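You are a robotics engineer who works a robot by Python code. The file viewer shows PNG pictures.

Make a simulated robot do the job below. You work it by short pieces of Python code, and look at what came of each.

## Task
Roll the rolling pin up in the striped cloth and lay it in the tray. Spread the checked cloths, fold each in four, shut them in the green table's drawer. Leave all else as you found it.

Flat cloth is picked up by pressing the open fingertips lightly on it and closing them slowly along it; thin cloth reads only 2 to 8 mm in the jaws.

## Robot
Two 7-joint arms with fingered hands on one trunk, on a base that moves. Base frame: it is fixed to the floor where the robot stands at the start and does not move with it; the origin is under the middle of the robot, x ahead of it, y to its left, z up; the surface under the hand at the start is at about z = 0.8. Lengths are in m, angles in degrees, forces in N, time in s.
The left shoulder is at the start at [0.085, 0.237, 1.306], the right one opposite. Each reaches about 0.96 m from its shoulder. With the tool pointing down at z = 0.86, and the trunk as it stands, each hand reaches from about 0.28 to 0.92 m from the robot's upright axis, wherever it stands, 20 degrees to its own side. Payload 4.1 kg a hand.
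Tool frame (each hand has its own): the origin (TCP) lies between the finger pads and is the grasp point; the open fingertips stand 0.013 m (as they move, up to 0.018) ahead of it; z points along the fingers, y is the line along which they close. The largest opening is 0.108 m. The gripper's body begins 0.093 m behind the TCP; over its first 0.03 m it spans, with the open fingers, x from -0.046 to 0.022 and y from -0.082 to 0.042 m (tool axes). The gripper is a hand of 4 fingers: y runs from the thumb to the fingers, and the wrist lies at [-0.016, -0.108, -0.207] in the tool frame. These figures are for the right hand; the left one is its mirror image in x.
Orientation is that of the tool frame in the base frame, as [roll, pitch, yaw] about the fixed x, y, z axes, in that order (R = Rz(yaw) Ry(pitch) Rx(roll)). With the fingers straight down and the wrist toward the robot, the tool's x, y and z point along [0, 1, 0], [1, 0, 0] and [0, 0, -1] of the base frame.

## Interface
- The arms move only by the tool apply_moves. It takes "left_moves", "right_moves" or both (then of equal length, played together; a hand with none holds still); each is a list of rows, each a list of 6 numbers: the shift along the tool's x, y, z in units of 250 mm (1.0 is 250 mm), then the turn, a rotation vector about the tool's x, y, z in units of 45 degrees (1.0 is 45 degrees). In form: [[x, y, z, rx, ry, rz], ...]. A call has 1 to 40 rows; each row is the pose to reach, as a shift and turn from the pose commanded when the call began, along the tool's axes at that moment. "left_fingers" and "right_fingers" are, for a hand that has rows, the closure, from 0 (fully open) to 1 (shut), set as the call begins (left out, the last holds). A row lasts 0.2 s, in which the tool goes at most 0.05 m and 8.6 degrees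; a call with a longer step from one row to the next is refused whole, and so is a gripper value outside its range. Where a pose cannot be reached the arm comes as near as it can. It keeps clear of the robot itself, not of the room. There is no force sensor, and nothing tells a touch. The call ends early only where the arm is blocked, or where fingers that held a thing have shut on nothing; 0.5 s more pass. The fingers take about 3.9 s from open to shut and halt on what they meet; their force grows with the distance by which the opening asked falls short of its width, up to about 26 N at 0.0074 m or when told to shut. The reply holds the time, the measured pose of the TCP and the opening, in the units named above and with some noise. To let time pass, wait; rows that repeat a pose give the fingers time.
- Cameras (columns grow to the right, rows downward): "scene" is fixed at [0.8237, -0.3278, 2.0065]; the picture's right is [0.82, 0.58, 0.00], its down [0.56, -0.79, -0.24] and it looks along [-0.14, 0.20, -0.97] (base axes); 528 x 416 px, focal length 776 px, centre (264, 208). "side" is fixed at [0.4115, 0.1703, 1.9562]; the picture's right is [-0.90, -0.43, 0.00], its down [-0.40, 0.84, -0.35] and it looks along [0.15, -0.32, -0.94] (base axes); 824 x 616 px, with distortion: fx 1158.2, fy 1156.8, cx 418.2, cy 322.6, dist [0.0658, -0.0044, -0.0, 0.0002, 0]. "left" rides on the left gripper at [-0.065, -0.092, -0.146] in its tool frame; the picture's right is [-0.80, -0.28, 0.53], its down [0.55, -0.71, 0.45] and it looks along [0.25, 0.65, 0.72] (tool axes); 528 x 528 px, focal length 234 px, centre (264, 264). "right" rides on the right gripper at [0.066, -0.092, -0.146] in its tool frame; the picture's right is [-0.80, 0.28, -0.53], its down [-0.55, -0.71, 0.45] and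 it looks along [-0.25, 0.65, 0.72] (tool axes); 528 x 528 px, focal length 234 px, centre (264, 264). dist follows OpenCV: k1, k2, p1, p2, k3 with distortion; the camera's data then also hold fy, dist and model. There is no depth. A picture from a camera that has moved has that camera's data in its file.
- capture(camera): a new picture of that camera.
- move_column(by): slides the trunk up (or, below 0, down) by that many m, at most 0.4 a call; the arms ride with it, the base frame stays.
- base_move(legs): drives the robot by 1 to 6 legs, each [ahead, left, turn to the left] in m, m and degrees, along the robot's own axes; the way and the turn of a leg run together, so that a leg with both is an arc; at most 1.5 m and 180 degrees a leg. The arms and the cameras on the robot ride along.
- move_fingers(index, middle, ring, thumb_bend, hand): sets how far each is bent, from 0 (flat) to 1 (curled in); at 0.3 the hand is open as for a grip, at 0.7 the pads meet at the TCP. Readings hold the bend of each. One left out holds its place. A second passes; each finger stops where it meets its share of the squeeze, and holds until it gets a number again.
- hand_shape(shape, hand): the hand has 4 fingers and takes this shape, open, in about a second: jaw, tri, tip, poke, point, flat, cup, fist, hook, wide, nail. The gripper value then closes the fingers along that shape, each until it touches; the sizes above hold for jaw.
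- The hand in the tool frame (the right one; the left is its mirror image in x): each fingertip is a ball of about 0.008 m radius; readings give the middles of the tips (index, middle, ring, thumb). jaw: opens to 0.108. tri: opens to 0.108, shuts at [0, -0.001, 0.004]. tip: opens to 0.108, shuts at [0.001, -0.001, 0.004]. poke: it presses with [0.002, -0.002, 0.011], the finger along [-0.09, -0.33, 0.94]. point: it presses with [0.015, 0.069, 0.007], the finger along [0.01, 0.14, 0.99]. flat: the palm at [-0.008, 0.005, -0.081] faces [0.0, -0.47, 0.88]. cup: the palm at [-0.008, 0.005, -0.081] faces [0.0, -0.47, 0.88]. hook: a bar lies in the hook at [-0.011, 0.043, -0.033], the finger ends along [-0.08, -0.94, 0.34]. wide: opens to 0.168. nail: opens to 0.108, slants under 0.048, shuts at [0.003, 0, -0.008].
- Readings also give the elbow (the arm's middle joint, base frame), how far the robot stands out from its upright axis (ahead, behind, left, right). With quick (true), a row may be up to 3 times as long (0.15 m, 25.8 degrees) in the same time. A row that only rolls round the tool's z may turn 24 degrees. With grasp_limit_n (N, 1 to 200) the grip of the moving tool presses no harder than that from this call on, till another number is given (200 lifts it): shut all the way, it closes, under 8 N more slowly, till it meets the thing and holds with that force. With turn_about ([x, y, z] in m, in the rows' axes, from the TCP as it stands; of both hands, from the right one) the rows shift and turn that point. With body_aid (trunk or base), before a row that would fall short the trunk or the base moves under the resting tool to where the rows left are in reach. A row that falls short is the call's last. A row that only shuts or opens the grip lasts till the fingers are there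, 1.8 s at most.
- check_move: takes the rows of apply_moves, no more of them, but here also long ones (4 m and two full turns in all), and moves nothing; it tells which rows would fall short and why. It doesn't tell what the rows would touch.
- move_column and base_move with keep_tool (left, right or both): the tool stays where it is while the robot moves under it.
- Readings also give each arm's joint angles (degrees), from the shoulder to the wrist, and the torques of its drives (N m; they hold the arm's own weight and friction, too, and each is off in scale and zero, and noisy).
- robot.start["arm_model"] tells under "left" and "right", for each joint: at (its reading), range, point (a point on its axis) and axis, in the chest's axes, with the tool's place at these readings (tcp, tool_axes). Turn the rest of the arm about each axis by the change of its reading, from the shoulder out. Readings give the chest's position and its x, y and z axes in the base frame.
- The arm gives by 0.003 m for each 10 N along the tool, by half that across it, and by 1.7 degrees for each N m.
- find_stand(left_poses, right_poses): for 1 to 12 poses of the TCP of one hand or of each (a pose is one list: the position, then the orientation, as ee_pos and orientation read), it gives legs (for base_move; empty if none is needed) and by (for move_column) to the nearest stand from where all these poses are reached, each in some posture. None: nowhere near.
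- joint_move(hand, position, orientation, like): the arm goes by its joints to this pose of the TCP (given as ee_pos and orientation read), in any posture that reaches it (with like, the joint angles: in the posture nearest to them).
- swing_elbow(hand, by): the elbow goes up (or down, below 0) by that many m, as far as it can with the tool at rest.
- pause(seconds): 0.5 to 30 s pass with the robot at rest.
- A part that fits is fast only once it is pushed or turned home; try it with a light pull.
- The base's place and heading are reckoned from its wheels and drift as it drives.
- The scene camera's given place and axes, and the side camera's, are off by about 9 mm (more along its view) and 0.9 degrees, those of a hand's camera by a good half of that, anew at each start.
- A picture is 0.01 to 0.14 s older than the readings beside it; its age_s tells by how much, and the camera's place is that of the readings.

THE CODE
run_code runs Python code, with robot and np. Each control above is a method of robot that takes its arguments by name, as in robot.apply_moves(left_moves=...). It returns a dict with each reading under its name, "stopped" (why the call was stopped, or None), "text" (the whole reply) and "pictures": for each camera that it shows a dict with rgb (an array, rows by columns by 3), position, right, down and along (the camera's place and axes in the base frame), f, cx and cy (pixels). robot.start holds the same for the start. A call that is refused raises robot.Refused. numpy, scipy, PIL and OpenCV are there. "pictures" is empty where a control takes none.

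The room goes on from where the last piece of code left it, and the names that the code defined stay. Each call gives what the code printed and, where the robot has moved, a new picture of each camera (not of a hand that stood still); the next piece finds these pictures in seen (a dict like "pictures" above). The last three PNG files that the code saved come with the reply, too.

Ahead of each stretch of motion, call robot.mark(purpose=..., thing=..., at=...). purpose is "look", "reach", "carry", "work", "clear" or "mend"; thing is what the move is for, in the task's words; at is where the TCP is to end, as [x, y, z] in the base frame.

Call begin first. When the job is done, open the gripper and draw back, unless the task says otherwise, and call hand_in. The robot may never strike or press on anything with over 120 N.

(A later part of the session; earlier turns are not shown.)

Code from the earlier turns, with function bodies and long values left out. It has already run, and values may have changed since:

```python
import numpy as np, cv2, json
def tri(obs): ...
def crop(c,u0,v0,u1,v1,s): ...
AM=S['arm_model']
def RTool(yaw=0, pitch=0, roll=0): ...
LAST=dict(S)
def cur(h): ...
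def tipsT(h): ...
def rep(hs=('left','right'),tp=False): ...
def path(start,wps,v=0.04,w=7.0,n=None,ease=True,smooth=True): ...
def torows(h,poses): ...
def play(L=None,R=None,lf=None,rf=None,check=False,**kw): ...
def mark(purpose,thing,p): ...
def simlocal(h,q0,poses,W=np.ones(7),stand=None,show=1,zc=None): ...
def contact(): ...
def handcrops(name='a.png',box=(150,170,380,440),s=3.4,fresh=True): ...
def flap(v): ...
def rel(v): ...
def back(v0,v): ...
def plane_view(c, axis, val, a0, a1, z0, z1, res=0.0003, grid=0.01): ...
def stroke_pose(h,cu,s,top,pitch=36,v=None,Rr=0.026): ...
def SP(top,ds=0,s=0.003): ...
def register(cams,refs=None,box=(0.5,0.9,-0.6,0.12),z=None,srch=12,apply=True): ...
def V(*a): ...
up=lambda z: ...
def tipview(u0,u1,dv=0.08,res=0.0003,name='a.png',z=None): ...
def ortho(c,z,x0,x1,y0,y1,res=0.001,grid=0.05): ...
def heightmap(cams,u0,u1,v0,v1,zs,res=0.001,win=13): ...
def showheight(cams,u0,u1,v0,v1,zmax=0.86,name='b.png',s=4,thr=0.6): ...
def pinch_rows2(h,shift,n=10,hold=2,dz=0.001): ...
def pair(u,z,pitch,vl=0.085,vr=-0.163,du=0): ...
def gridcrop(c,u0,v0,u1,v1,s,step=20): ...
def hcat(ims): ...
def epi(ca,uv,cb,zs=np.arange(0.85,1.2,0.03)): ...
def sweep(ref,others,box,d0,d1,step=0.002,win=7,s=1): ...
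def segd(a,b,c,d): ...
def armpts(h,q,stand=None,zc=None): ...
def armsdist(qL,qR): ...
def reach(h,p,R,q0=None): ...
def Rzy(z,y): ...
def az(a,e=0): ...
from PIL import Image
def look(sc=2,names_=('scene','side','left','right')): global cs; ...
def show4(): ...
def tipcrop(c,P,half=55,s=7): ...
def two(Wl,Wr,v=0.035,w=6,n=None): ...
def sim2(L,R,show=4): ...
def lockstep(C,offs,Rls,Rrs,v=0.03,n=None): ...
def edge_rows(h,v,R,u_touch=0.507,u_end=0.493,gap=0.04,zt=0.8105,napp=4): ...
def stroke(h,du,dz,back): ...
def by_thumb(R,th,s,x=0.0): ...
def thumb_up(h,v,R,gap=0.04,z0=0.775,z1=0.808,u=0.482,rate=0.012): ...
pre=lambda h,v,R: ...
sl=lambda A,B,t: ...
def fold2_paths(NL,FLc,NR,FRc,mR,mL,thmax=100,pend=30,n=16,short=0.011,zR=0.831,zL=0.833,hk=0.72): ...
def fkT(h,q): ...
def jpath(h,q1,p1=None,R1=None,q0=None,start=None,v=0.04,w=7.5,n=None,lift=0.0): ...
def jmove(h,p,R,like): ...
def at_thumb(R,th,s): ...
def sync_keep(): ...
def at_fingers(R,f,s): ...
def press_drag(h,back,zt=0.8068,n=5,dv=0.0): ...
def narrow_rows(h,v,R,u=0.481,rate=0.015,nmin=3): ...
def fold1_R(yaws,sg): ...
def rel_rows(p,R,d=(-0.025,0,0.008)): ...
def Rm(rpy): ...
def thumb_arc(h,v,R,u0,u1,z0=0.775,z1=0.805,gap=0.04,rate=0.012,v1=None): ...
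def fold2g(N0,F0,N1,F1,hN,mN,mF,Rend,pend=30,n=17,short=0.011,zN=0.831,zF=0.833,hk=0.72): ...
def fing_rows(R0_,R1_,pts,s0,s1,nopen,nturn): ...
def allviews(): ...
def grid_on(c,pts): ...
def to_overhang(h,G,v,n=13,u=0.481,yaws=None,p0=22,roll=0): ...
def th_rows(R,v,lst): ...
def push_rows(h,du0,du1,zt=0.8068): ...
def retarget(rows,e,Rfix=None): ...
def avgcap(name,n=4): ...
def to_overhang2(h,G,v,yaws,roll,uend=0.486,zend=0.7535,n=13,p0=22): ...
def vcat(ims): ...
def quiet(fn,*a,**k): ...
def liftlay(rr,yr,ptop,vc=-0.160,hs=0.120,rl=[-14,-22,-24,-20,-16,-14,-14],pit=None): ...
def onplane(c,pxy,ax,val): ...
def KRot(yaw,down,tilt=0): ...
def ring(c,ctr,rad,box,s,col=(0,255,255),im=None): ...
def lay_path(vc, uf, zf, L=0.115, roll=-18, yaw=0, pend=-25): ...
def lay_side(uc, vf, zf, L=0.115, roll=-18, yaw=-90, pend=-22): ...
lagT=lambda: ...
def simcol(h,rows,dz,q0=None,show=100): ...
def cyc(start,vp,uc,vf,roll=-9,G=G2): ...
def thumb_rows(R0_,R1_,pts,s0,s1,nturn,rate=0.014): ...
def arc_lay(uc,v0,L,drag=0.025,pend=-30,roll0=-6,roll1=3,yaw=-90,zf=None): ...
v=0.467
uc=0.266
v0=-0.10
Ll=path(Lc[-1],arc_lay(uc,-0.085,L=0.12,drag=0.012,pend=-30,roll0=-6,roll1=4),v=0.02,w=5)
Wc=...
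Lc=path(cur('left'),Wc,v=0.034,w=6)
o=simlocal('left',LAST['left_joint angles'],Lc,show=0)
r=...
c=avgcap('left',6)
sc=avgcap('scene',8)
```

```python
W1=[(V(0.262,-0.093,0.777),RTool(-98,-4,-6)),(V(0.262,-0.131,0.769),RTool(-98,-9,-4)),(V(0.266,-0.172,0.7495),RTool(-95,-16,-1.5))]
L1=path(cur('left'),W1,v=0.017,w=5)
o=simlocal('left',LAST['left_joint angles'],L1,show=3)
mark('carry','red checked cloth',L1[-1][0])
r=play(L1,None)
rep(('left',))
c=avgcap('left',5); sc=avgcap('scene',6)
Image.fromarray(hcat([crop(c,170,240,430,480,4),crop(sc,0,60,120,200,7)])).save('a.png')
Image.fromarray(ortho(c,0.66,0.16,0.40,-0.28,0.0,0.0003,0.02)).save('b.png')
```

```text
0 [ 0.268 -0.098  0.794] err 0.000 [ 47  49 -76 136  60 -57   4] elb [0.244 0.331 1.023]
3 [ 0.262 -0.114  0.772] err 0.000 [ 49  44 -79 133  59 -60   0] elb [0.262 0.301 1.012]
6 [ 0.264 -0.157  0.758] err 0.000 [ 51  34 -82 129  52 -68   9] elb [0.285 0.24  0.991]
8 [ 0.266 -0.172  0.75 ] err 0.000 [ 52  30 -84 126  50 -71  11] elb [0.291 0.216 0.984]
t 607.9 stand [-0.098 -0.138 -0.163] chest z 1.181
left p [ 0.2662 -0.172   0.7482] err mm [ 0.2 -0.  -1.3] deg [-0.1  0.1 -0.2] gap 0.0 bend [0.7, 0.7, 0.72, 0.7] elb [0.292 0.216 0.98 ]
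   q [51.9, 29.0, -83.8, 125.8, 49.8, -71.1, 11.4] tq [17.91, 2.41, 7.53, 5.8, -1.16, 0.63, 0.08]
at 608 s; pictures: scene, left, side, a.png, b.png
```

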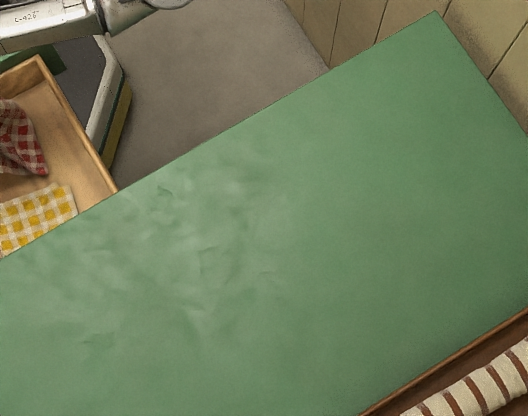

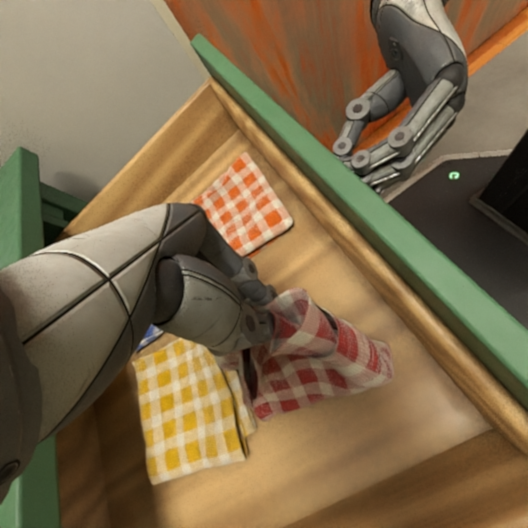

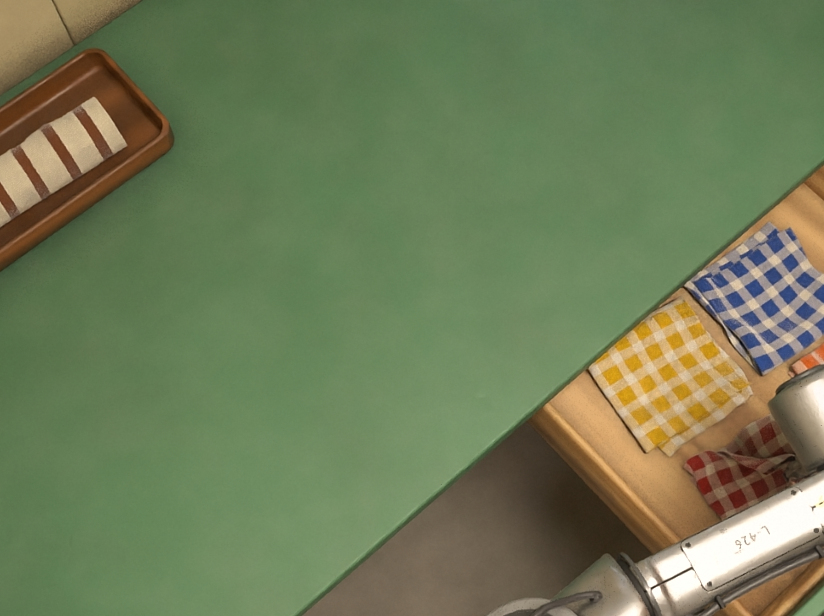

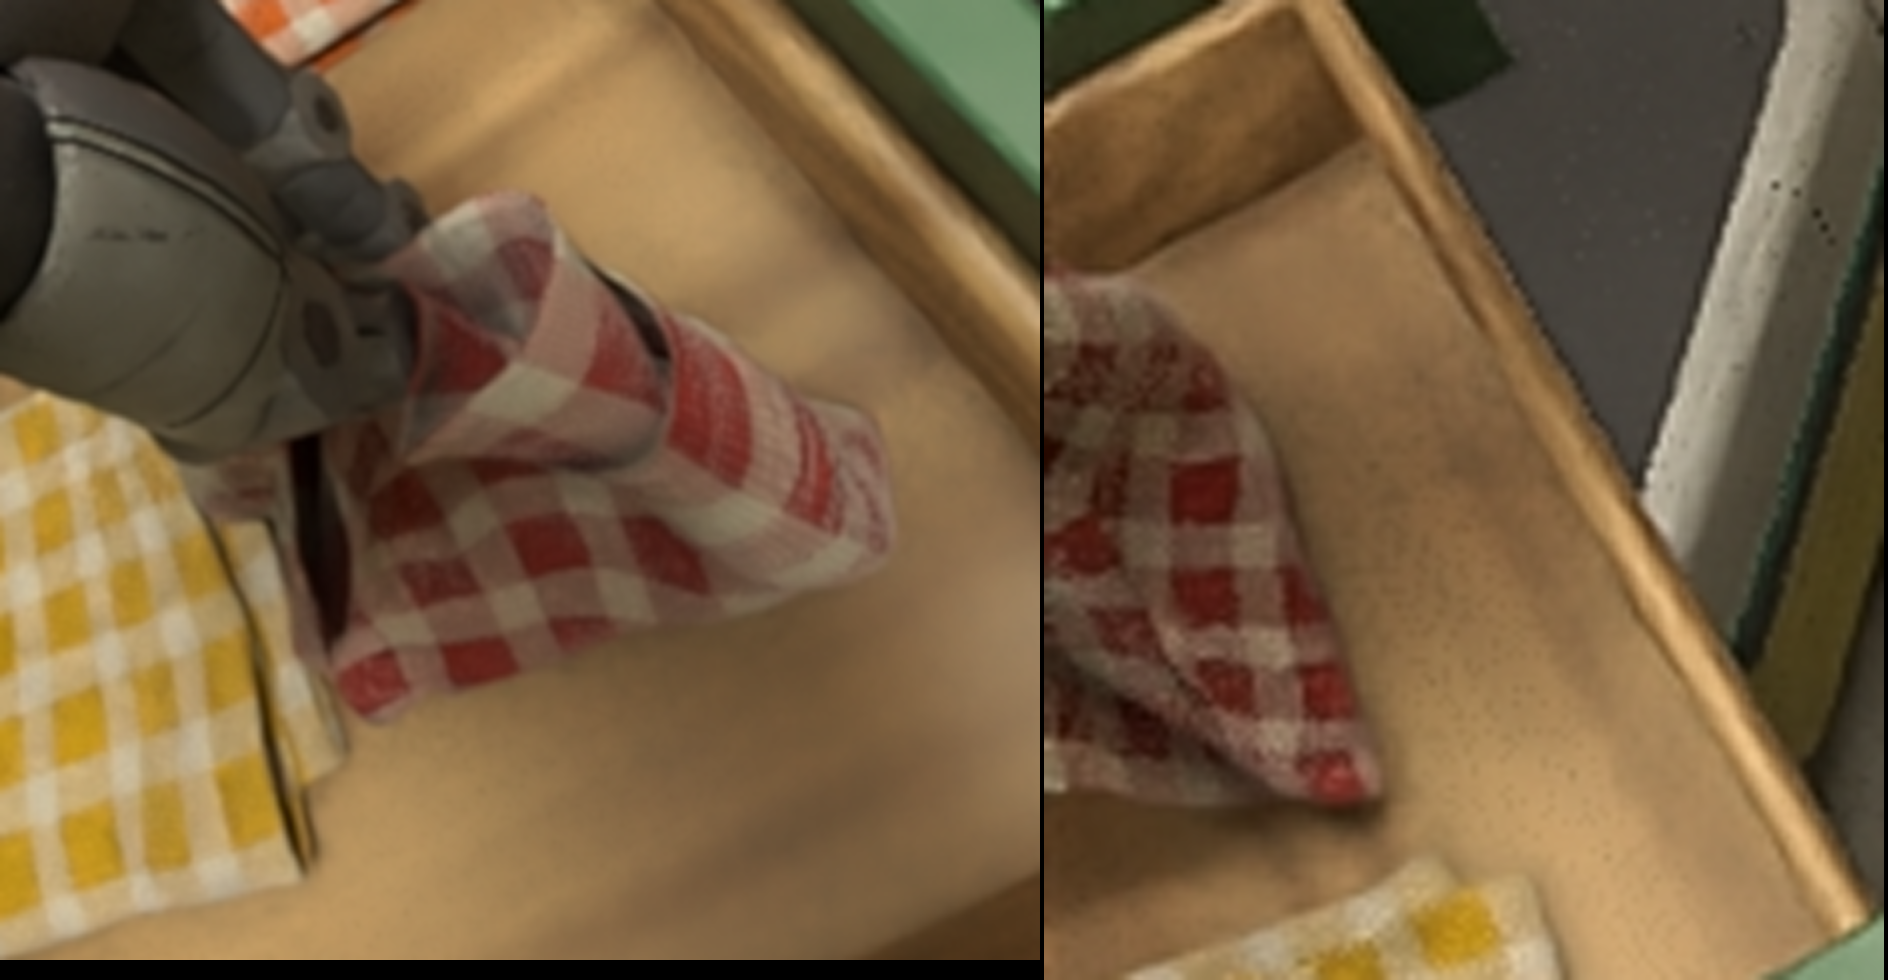

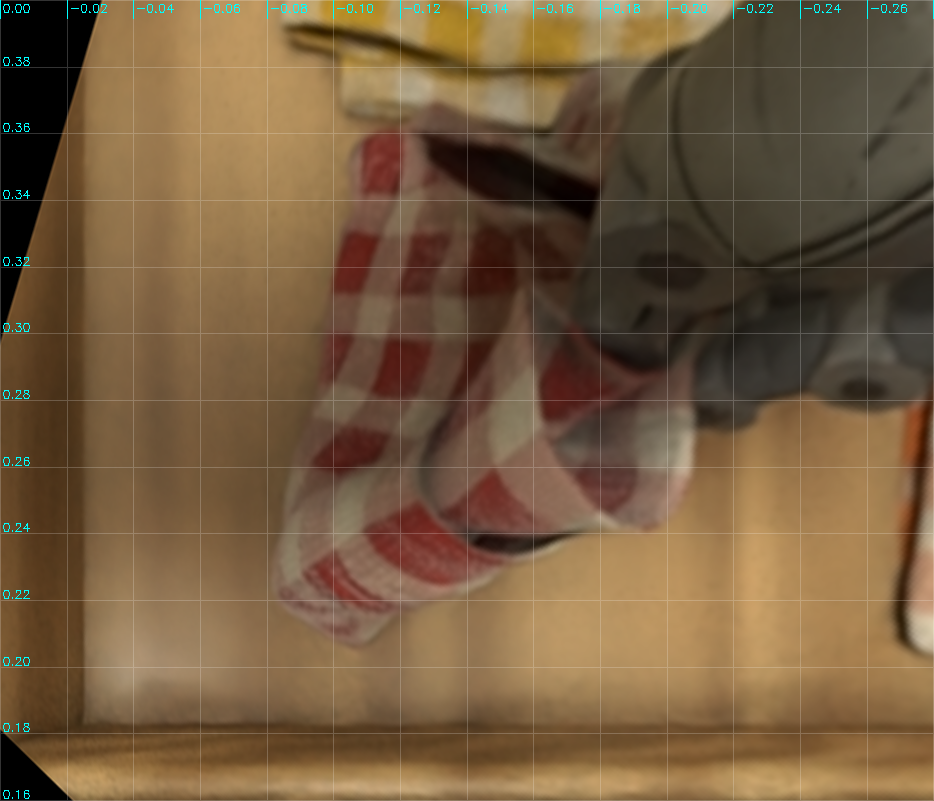

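```python
c=avgcap('left',8); sd=avgcap('side',6); rr=avgcap('right',3)
Image.fromarray(hcat([crop(c,220,270,410,430,6),crop(sd,670,390,824,550,5)])).save('a.png')
Image.fromarray(hcat([plane_view(c,'v',-0.16,0.18,0.36,0.65,0.80,res=0.0002)])).save('b.png'); print(np.round(c['position'],3)); print(np.round(tipsT('left'),3))
```

```text
[ 0.207 -0.119  0.916]
[[ 0.258 -0.172  0.744]
 [ 0.276 -0.175  0.742]
 [ 0.293 -0.175  0.747]
 [ 0.267 -0.158  0.747]]
at 608 s; pictures: a.png, b.png
```

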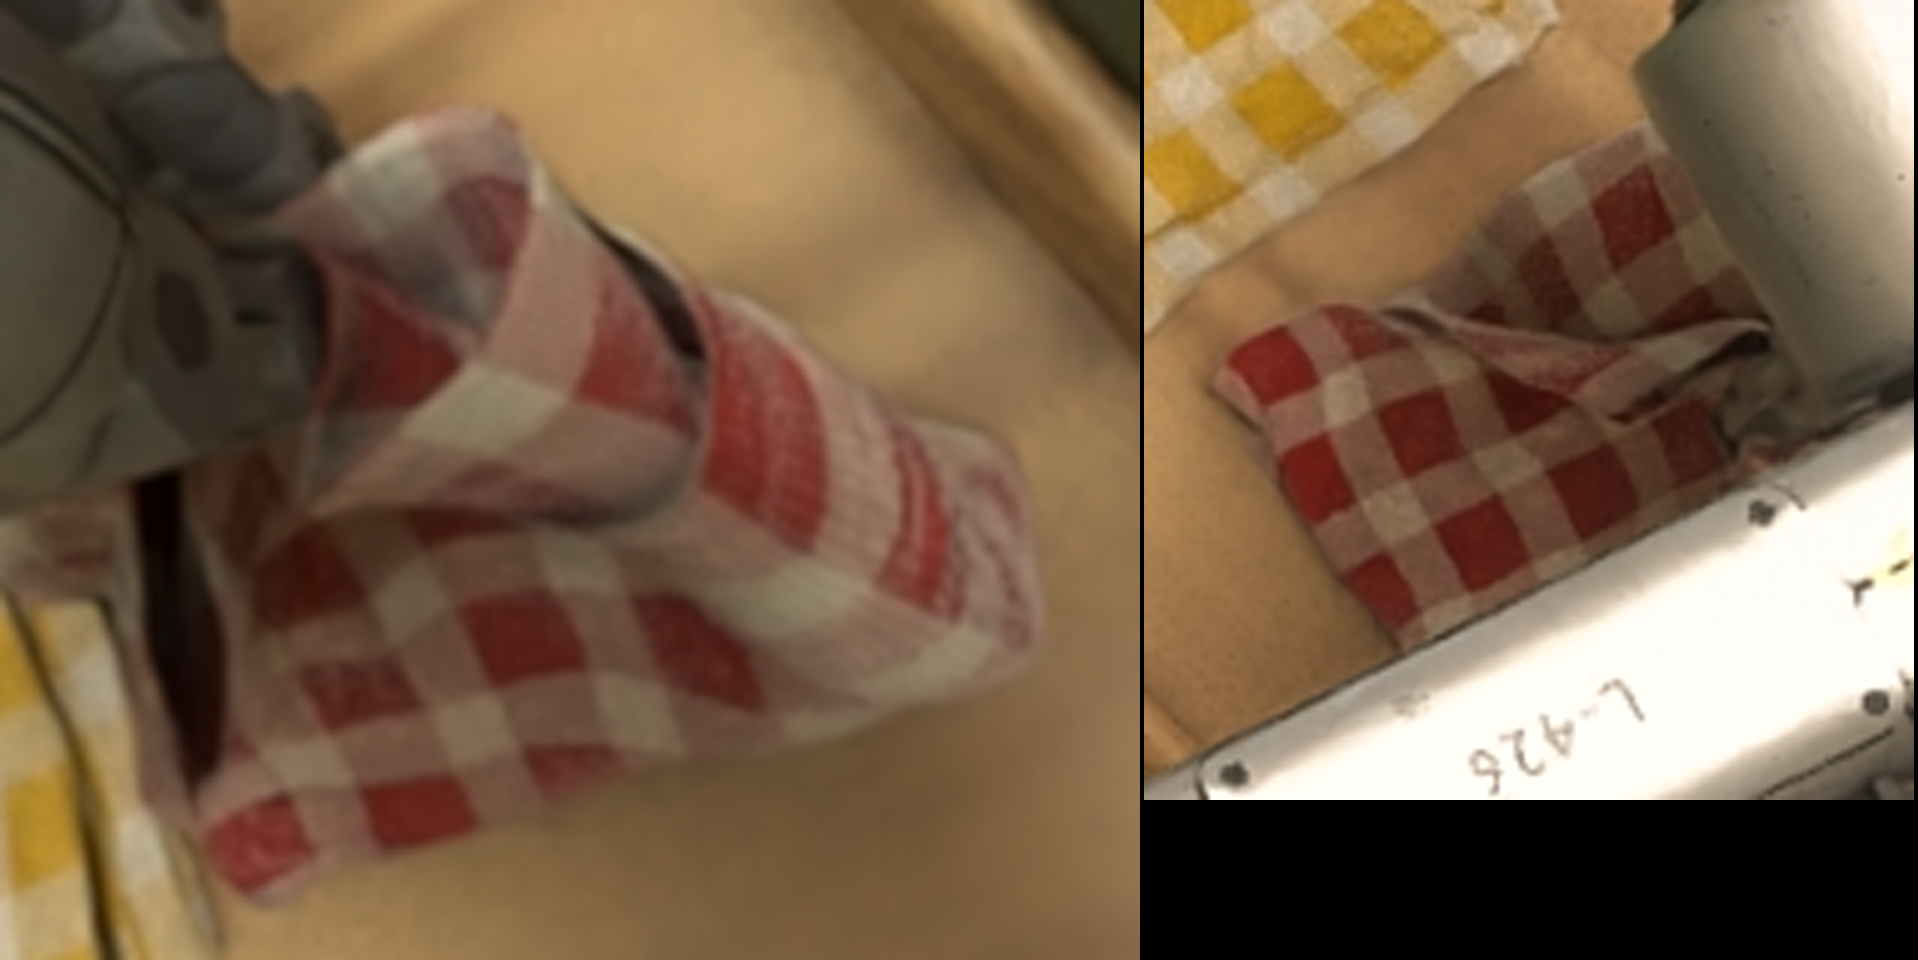

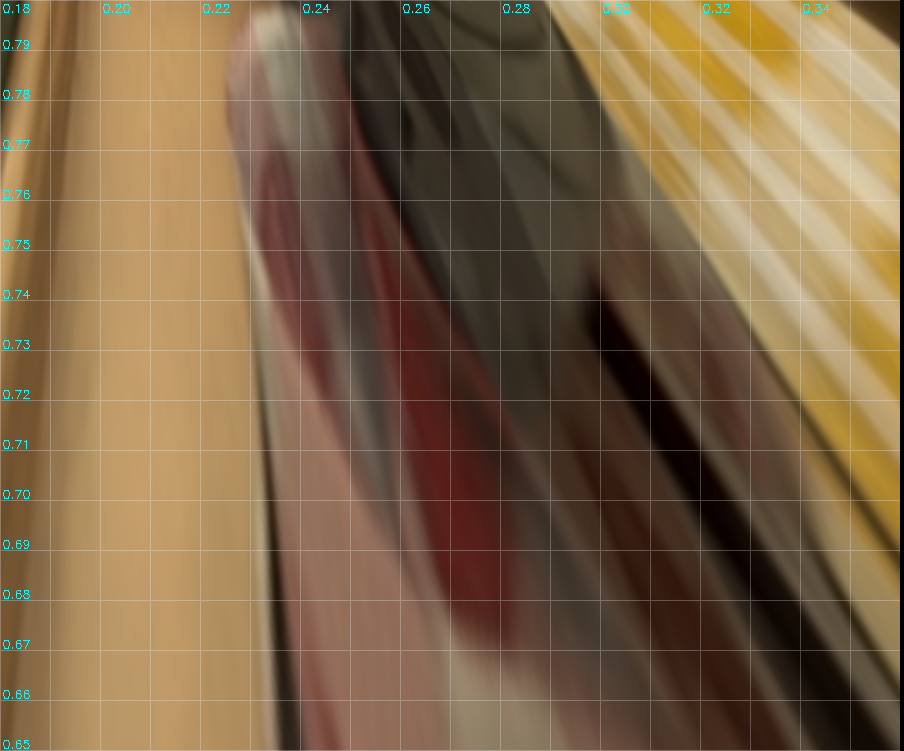

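```python
W2=[(V(0.267,-0.177,0.746),RTool(-93,-36,0)),(V(0.268,-0.182,0.741),RTool(-91,-56,2))]
L2=path(cur('left'),W2,v=0.017,w=7)
sim2(L2,None,show=2)
r=robot.check_move(left_moves=torows('left',L2)); print(r['text'][:800])
```

```text
0 [ 0.266 -0.173  0.749] err 0.000 [ 53  28 -84 125  51 -74  13] elb [0.297 0.202 0.986]
2 [ 0.267 -0.176  0.747] err 0.000 [ 58  21 -87 120  55 -84  18] elb [0.317 0.149 0.997]
4 [ 0.267 -0.179  0.744] err 0.000 [ 62  14 -90 113  60 -93  21] elb [0.326 0.096 1.007]
6 [ 0.268 -0.181  0.742] err 0.000 [ 65   7 -92 106  65 -99  22] elb [0.325 0.049 1.011]
7 [ 0.268 -0.182  0.741] err 0.000 [  65    6  -92  104   66 -101   22] elb [0.324 0.04  1.012]
min arm dist 0.194
every row is in reach
left fingertips at the last pose, as now bent (base frame): [[0.167, -0.273, 0.735], [0.183, -0.281, 0.733], [0.197, -0.291, 0.739], [0.178, -0.269, 0.746]]
at 608 s; pictures: scene, side
```

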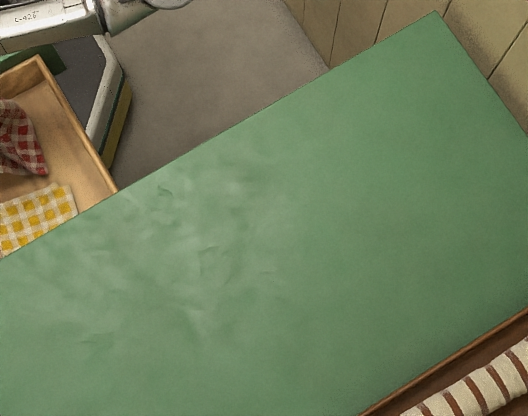

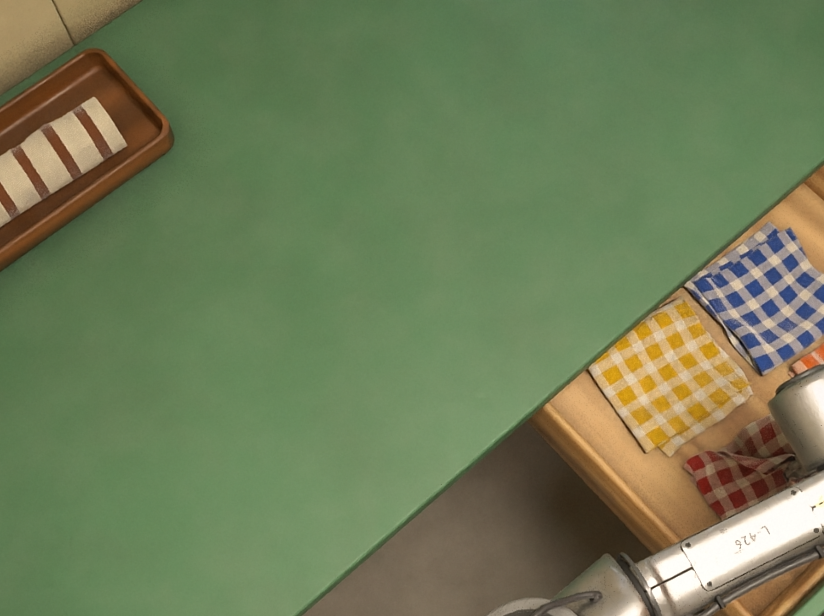

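```python
mark('carry','red checked cloth',L2[-1][0])
r=play(L2,None)
rep(('left',))
c=avgcap('left',5); sc=avgcap('scene',6); sd=avgcap('side',5)
Image.fromarray(hcat([crop(c,170,220,430,480,4),crop(sc,0,60,120,200,7)])).save('a.png')
Image.fromarray(ortho(c,0.66,0.16,0.40,-0.28,0.0,0.0003,0.02)).save('b.png')
```

```text
t 610.8 stand [-0.098 -0.139 -0.163] chest z 1.1803
left p [ 0.2685 -0.1809  0.7391] err mm [ 0.5  1.1 -1.9] deg [-0.4  0.   0.2] gap 0.0 bend [0.7, 0.7, 0.72, 0.7] elb [0.33  0.041 1.016]
   q [66.2, 5.4, -93.5, 104.3, 66.5, -99.2, 23.0] tq [19.11, 0.58, 7.68, 3.98, -0.97, 0.01, 0.01]
at 611 s; pictures: scene, left, side, a.png, b.png
```

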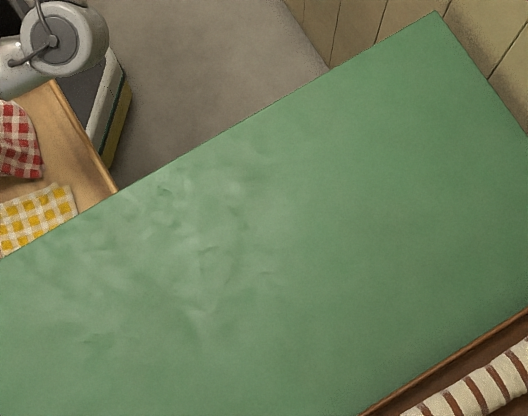

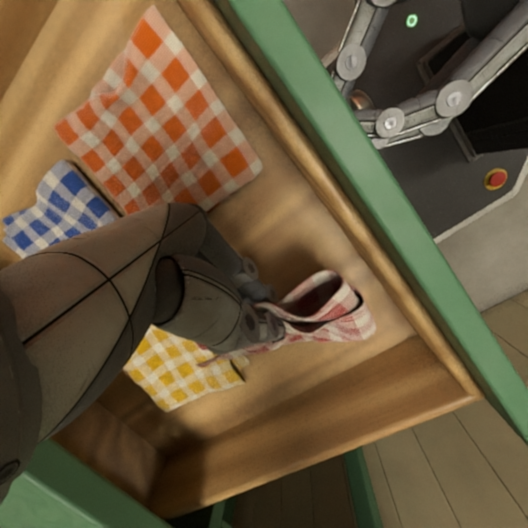

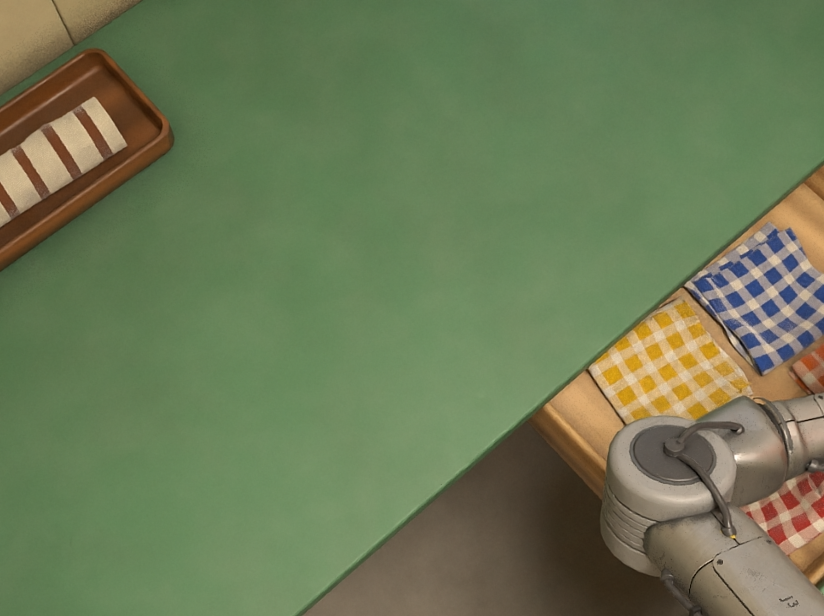

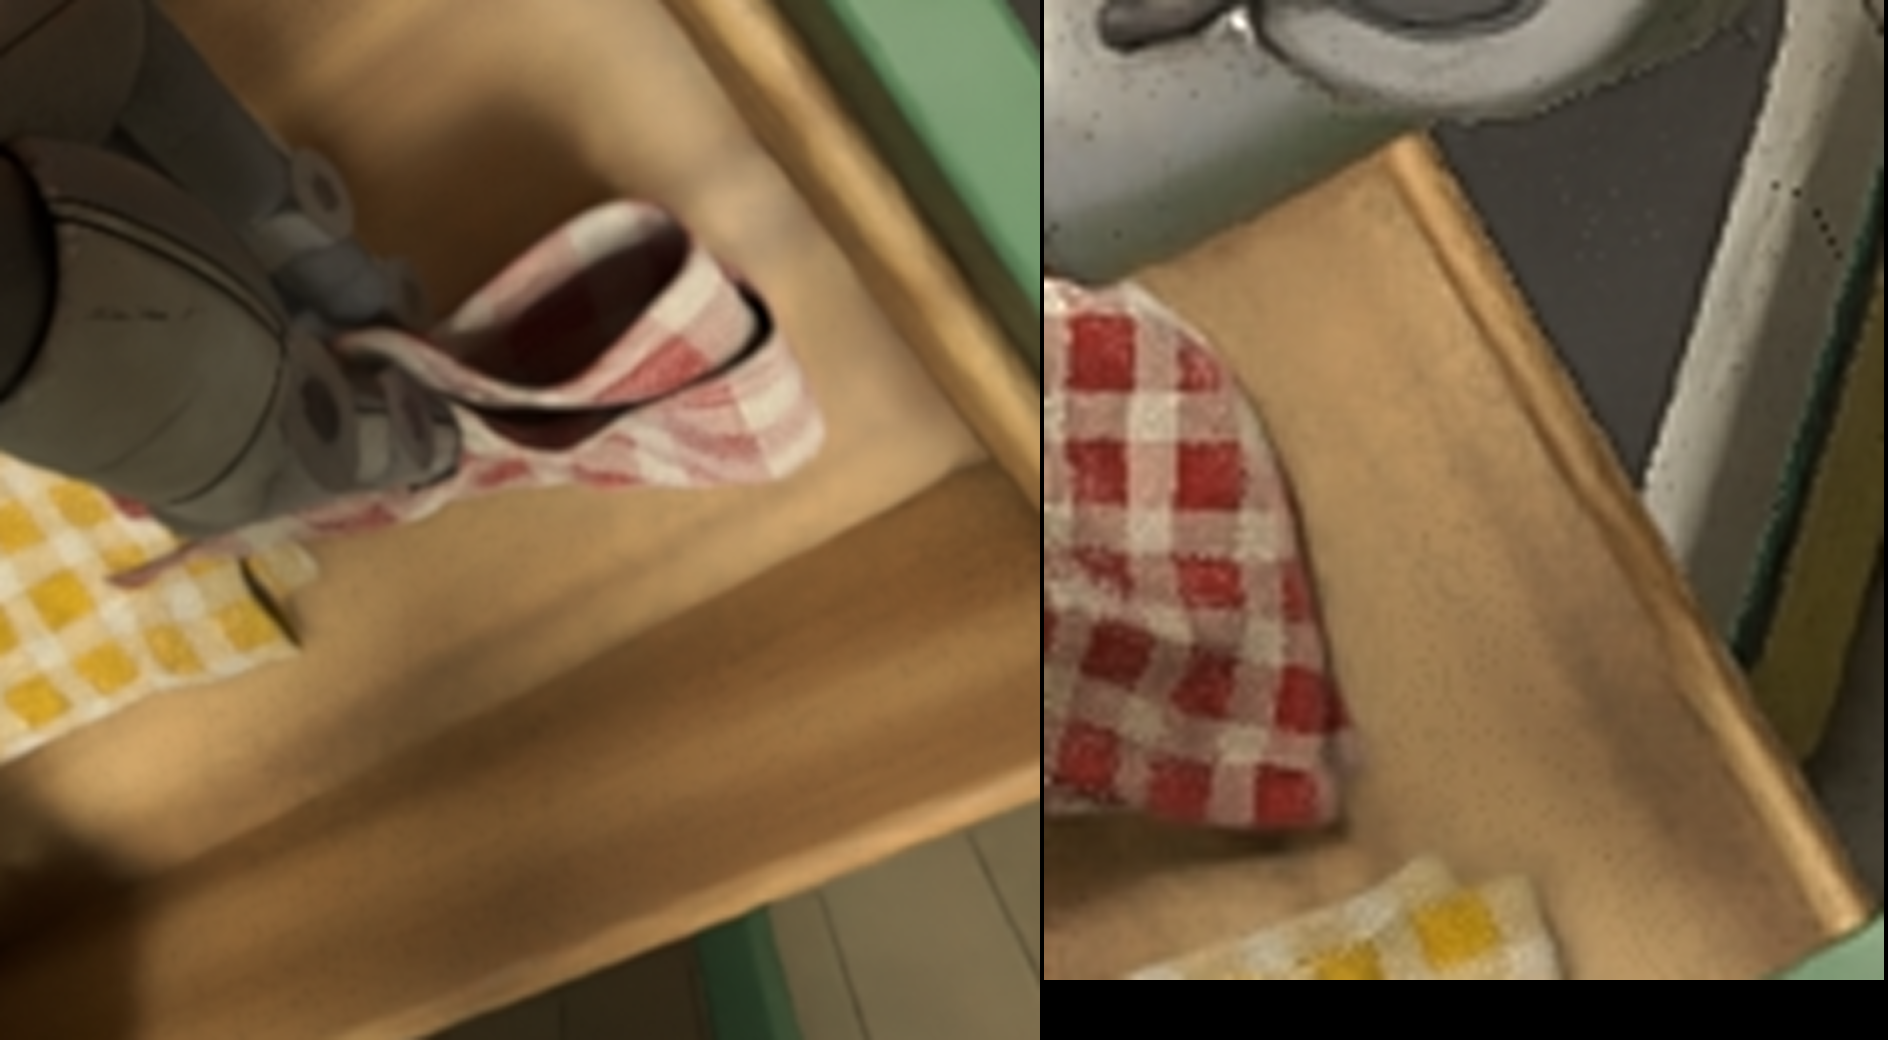

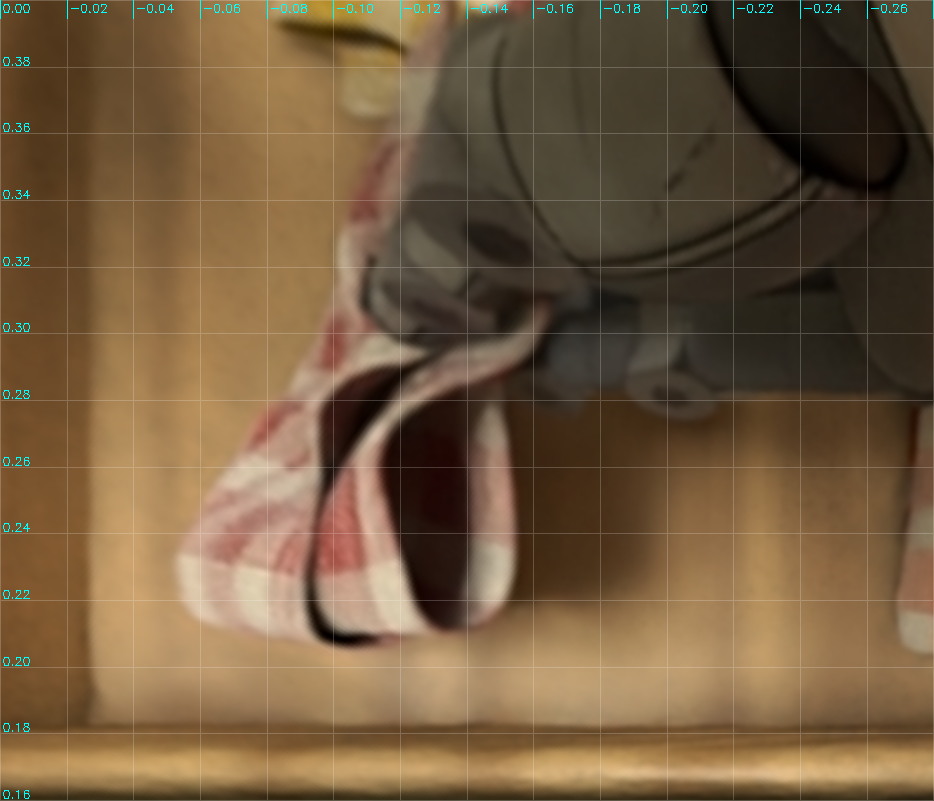

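```python
W3=[(V(0.273,-0.204,0.7175),RTool(-90,-47,3)),(V(0.276,-0.215,0.697),RTool(-89,-39,4))]
L3=path(cur('left'),W3,v=0.014,w=4.5)
sim2(L3,None,show=3)
mark('carry','red checked cloth',L3[-1][0])
r=play(L3,None)
rep(('left',))
c=avgcap('left',5); sc=avgcap('scene',6); sd=avgcap('side',5)
Image.fromarray(hcat([crop(c,150,220,450,480,4),crop(sc,0,60,100,200,7)])).save('a.png')
Image.fromarray(hcat([ortho(c,0.66,0.16,0.40,-0.28,0.0,0.0003,0.02),ortho(sd,0.66,0.16,0.40,-0.28,0.0,0.0003,0.02)])).save('b.png')
```

```text
0 [ 0.269 -0.187  0.737] err 0.000 [ 66   6 -93 104  66 -98  22] elb [0.327 0.04  1.016]
3 [ 0.274 -0.209  0.709] err 0.000 [ 63   8 -94 105  57 -89  21] elb [0.32  0.06  0.999]
5 [ 0.276 -0.215  0.697] err 0.000 [ 61  10 -94 105  54 -85  21] elb [0.316 0.073 0.99 ]
min arm dist 0.19
t 612.7 stand [-0.098 -0.139 -0.163] chest z 1.1803
left p [ 0.2755 -0.2143  0.6951] err mm [-0.5  0.7 -1.9] deg [-0.1  0.1 -0. ] gap 0.0 bend [0.7, 0.7, 0.72, 0.7] elb [0.317 0.075 0.988]
   q [60.6, 9.1, -94.3, 105.2, 53.1, -84.6, 21.3] tq [19.59, 0.22, 8.32, 4.84, -1.19, 0.15, 0.04]
at 613 s; pictures: scene, left, side, a.png, b.png
```

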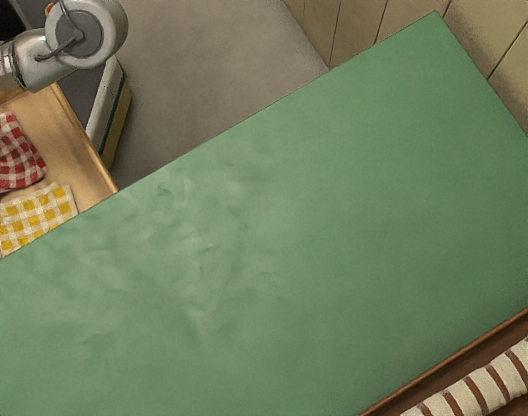

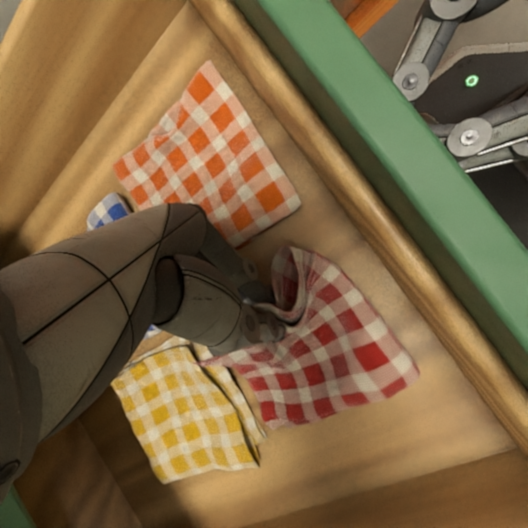

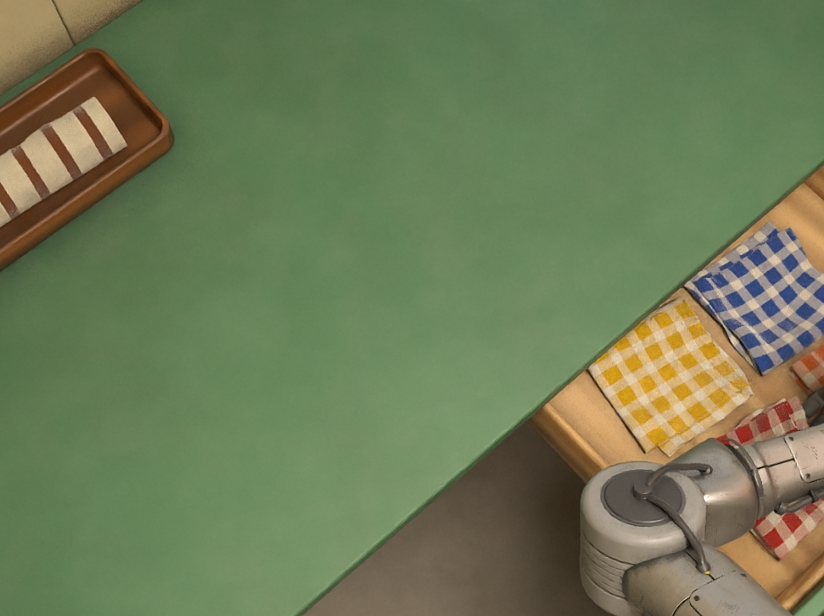

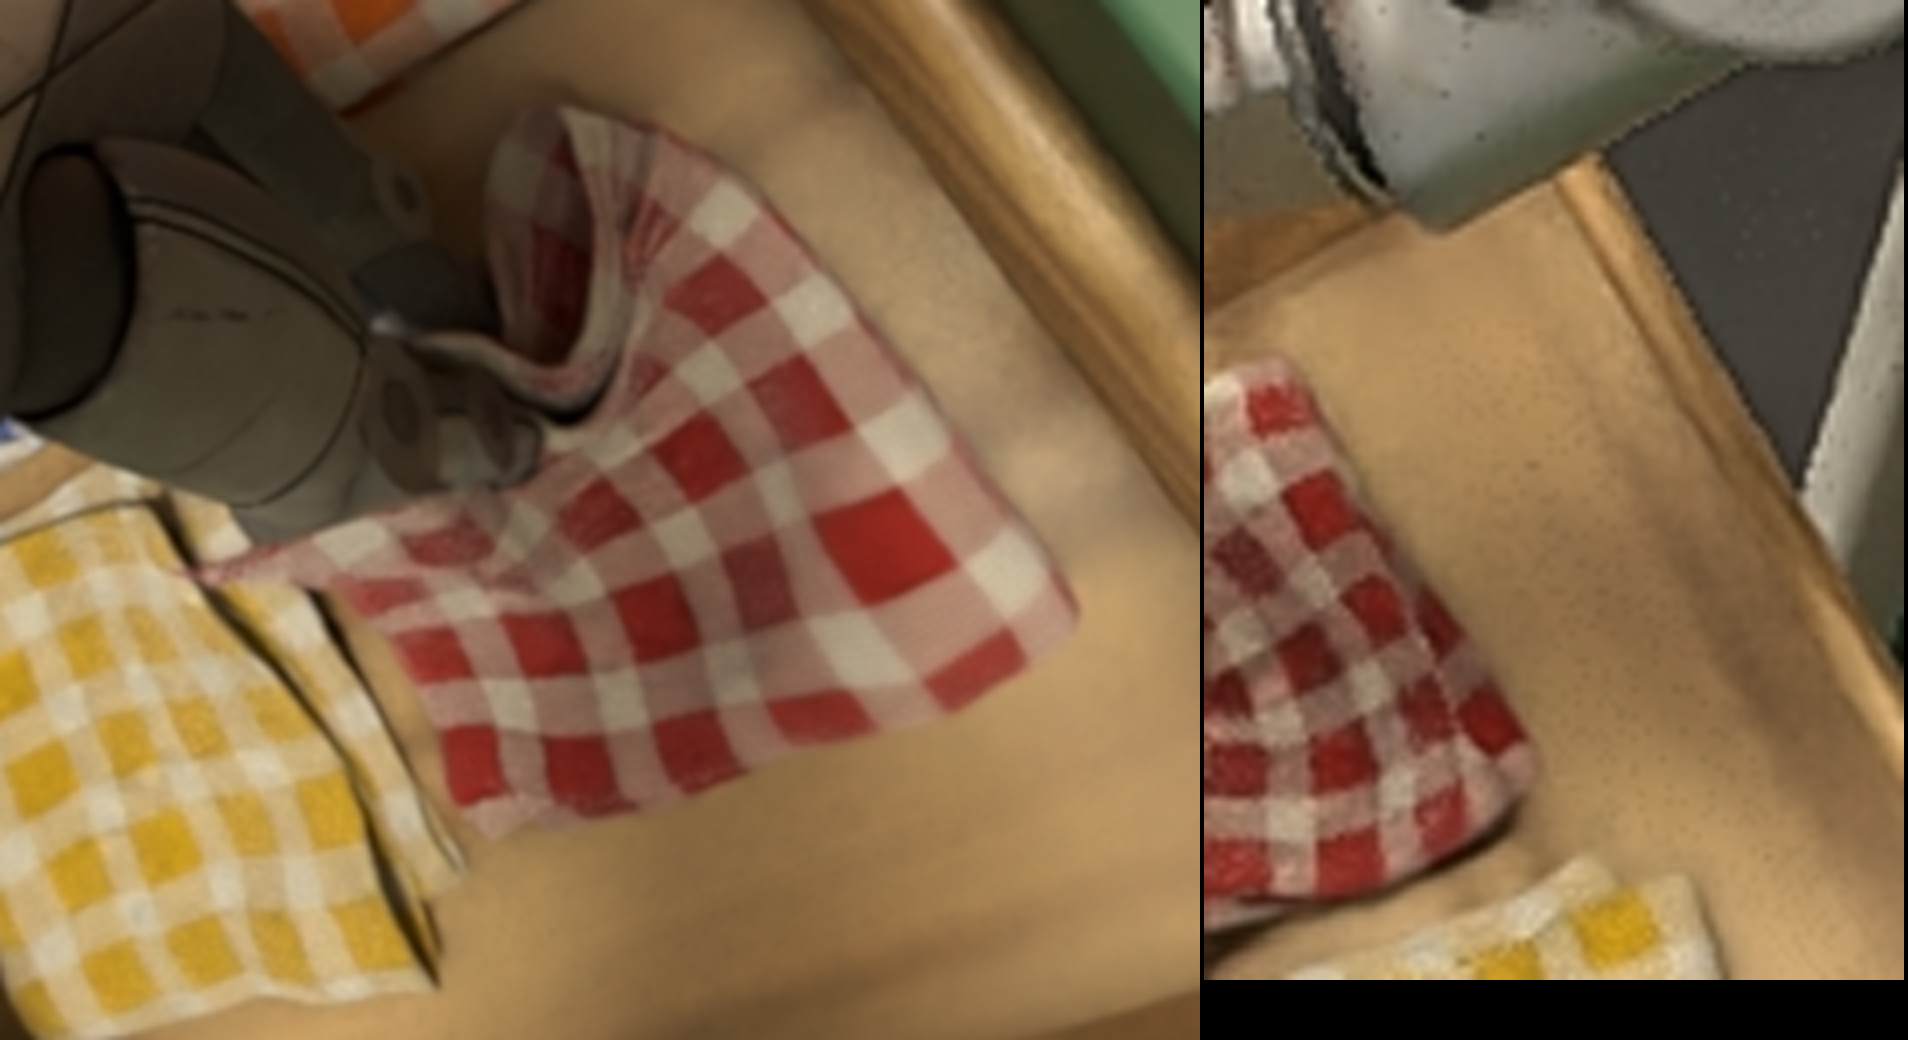

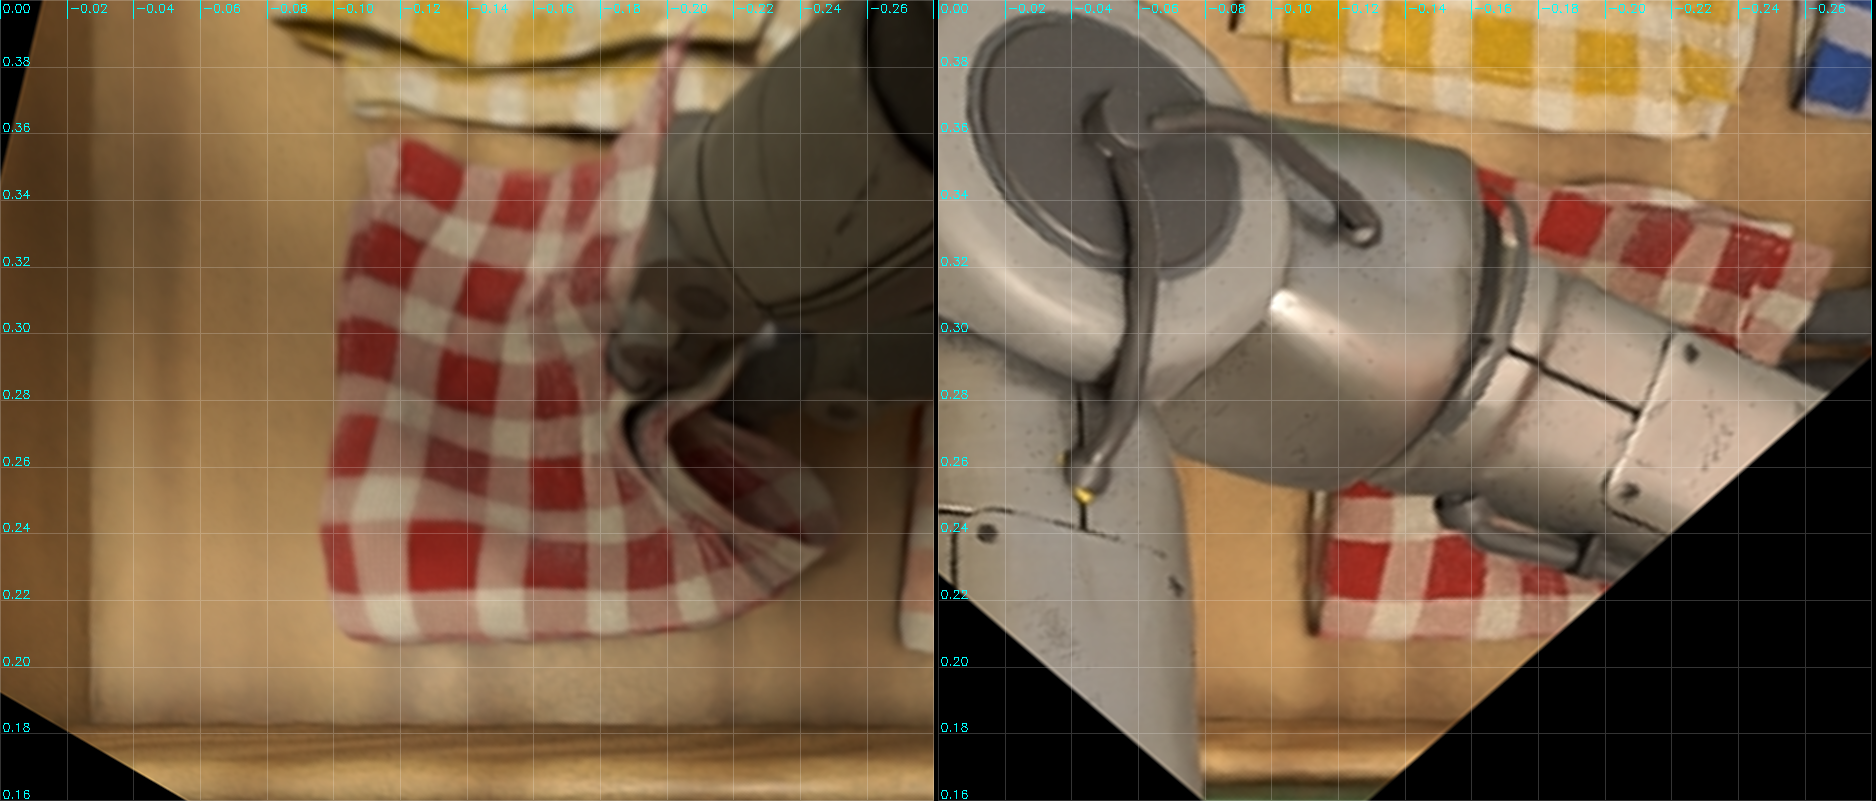

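```python
L4=path(cur('left'),[(V(0.273,-0.2205,0.6815),RTool(-90,-32,4))],v=0.007,w=3,n=3)
mark('carry','red checked cloth',L4[-1][0])
r=play(L4,None)
rep(('left',)); print(np.round(tipsT('left'),4))
c=avgcap('left',5); sd=avgcap('side',5)
Image.fromarray(crop(c,150,220,450,480,4)).save('a.png')
Image.fromarray(hcat([ortho(c,0.66,0.16,0.40,-0.30,-0.04,0.0003,0.02),ortho(sd,0.66,0.16,0.40,-0.30,-0.04,0.0003,0.02)])).save('b.png')
```

```text
t 613.8 stand [-0.098 -0.139 -0.163] chest z 1.1803
left p [ 0.273 -0.22   0.68 ] err mm [ 0.   0.5 -1.5] deg [-0.1  0.2 -0.1] gap 0.0 bend [0.7, 0.7, 0.72, 0.7] elb [0.31  0.097 0.974]
   q [57.7, 11.9, -94.9, 107.0, 47.5, -78.0, 20.0] tq [18.1, 0.53, 7.38, 4.66, -1.1, 0.3, 0.18]
[[ 0.2652 -0.2196  0.6754]
 [ 0.283  -0.2208  0.674 ]
 [ 0.3    -0.222   0.6808]
 [ 0.2726 -0.2066  0.6827]]
at 614 s; pictures: scene, left, side, a.png, b.png
```

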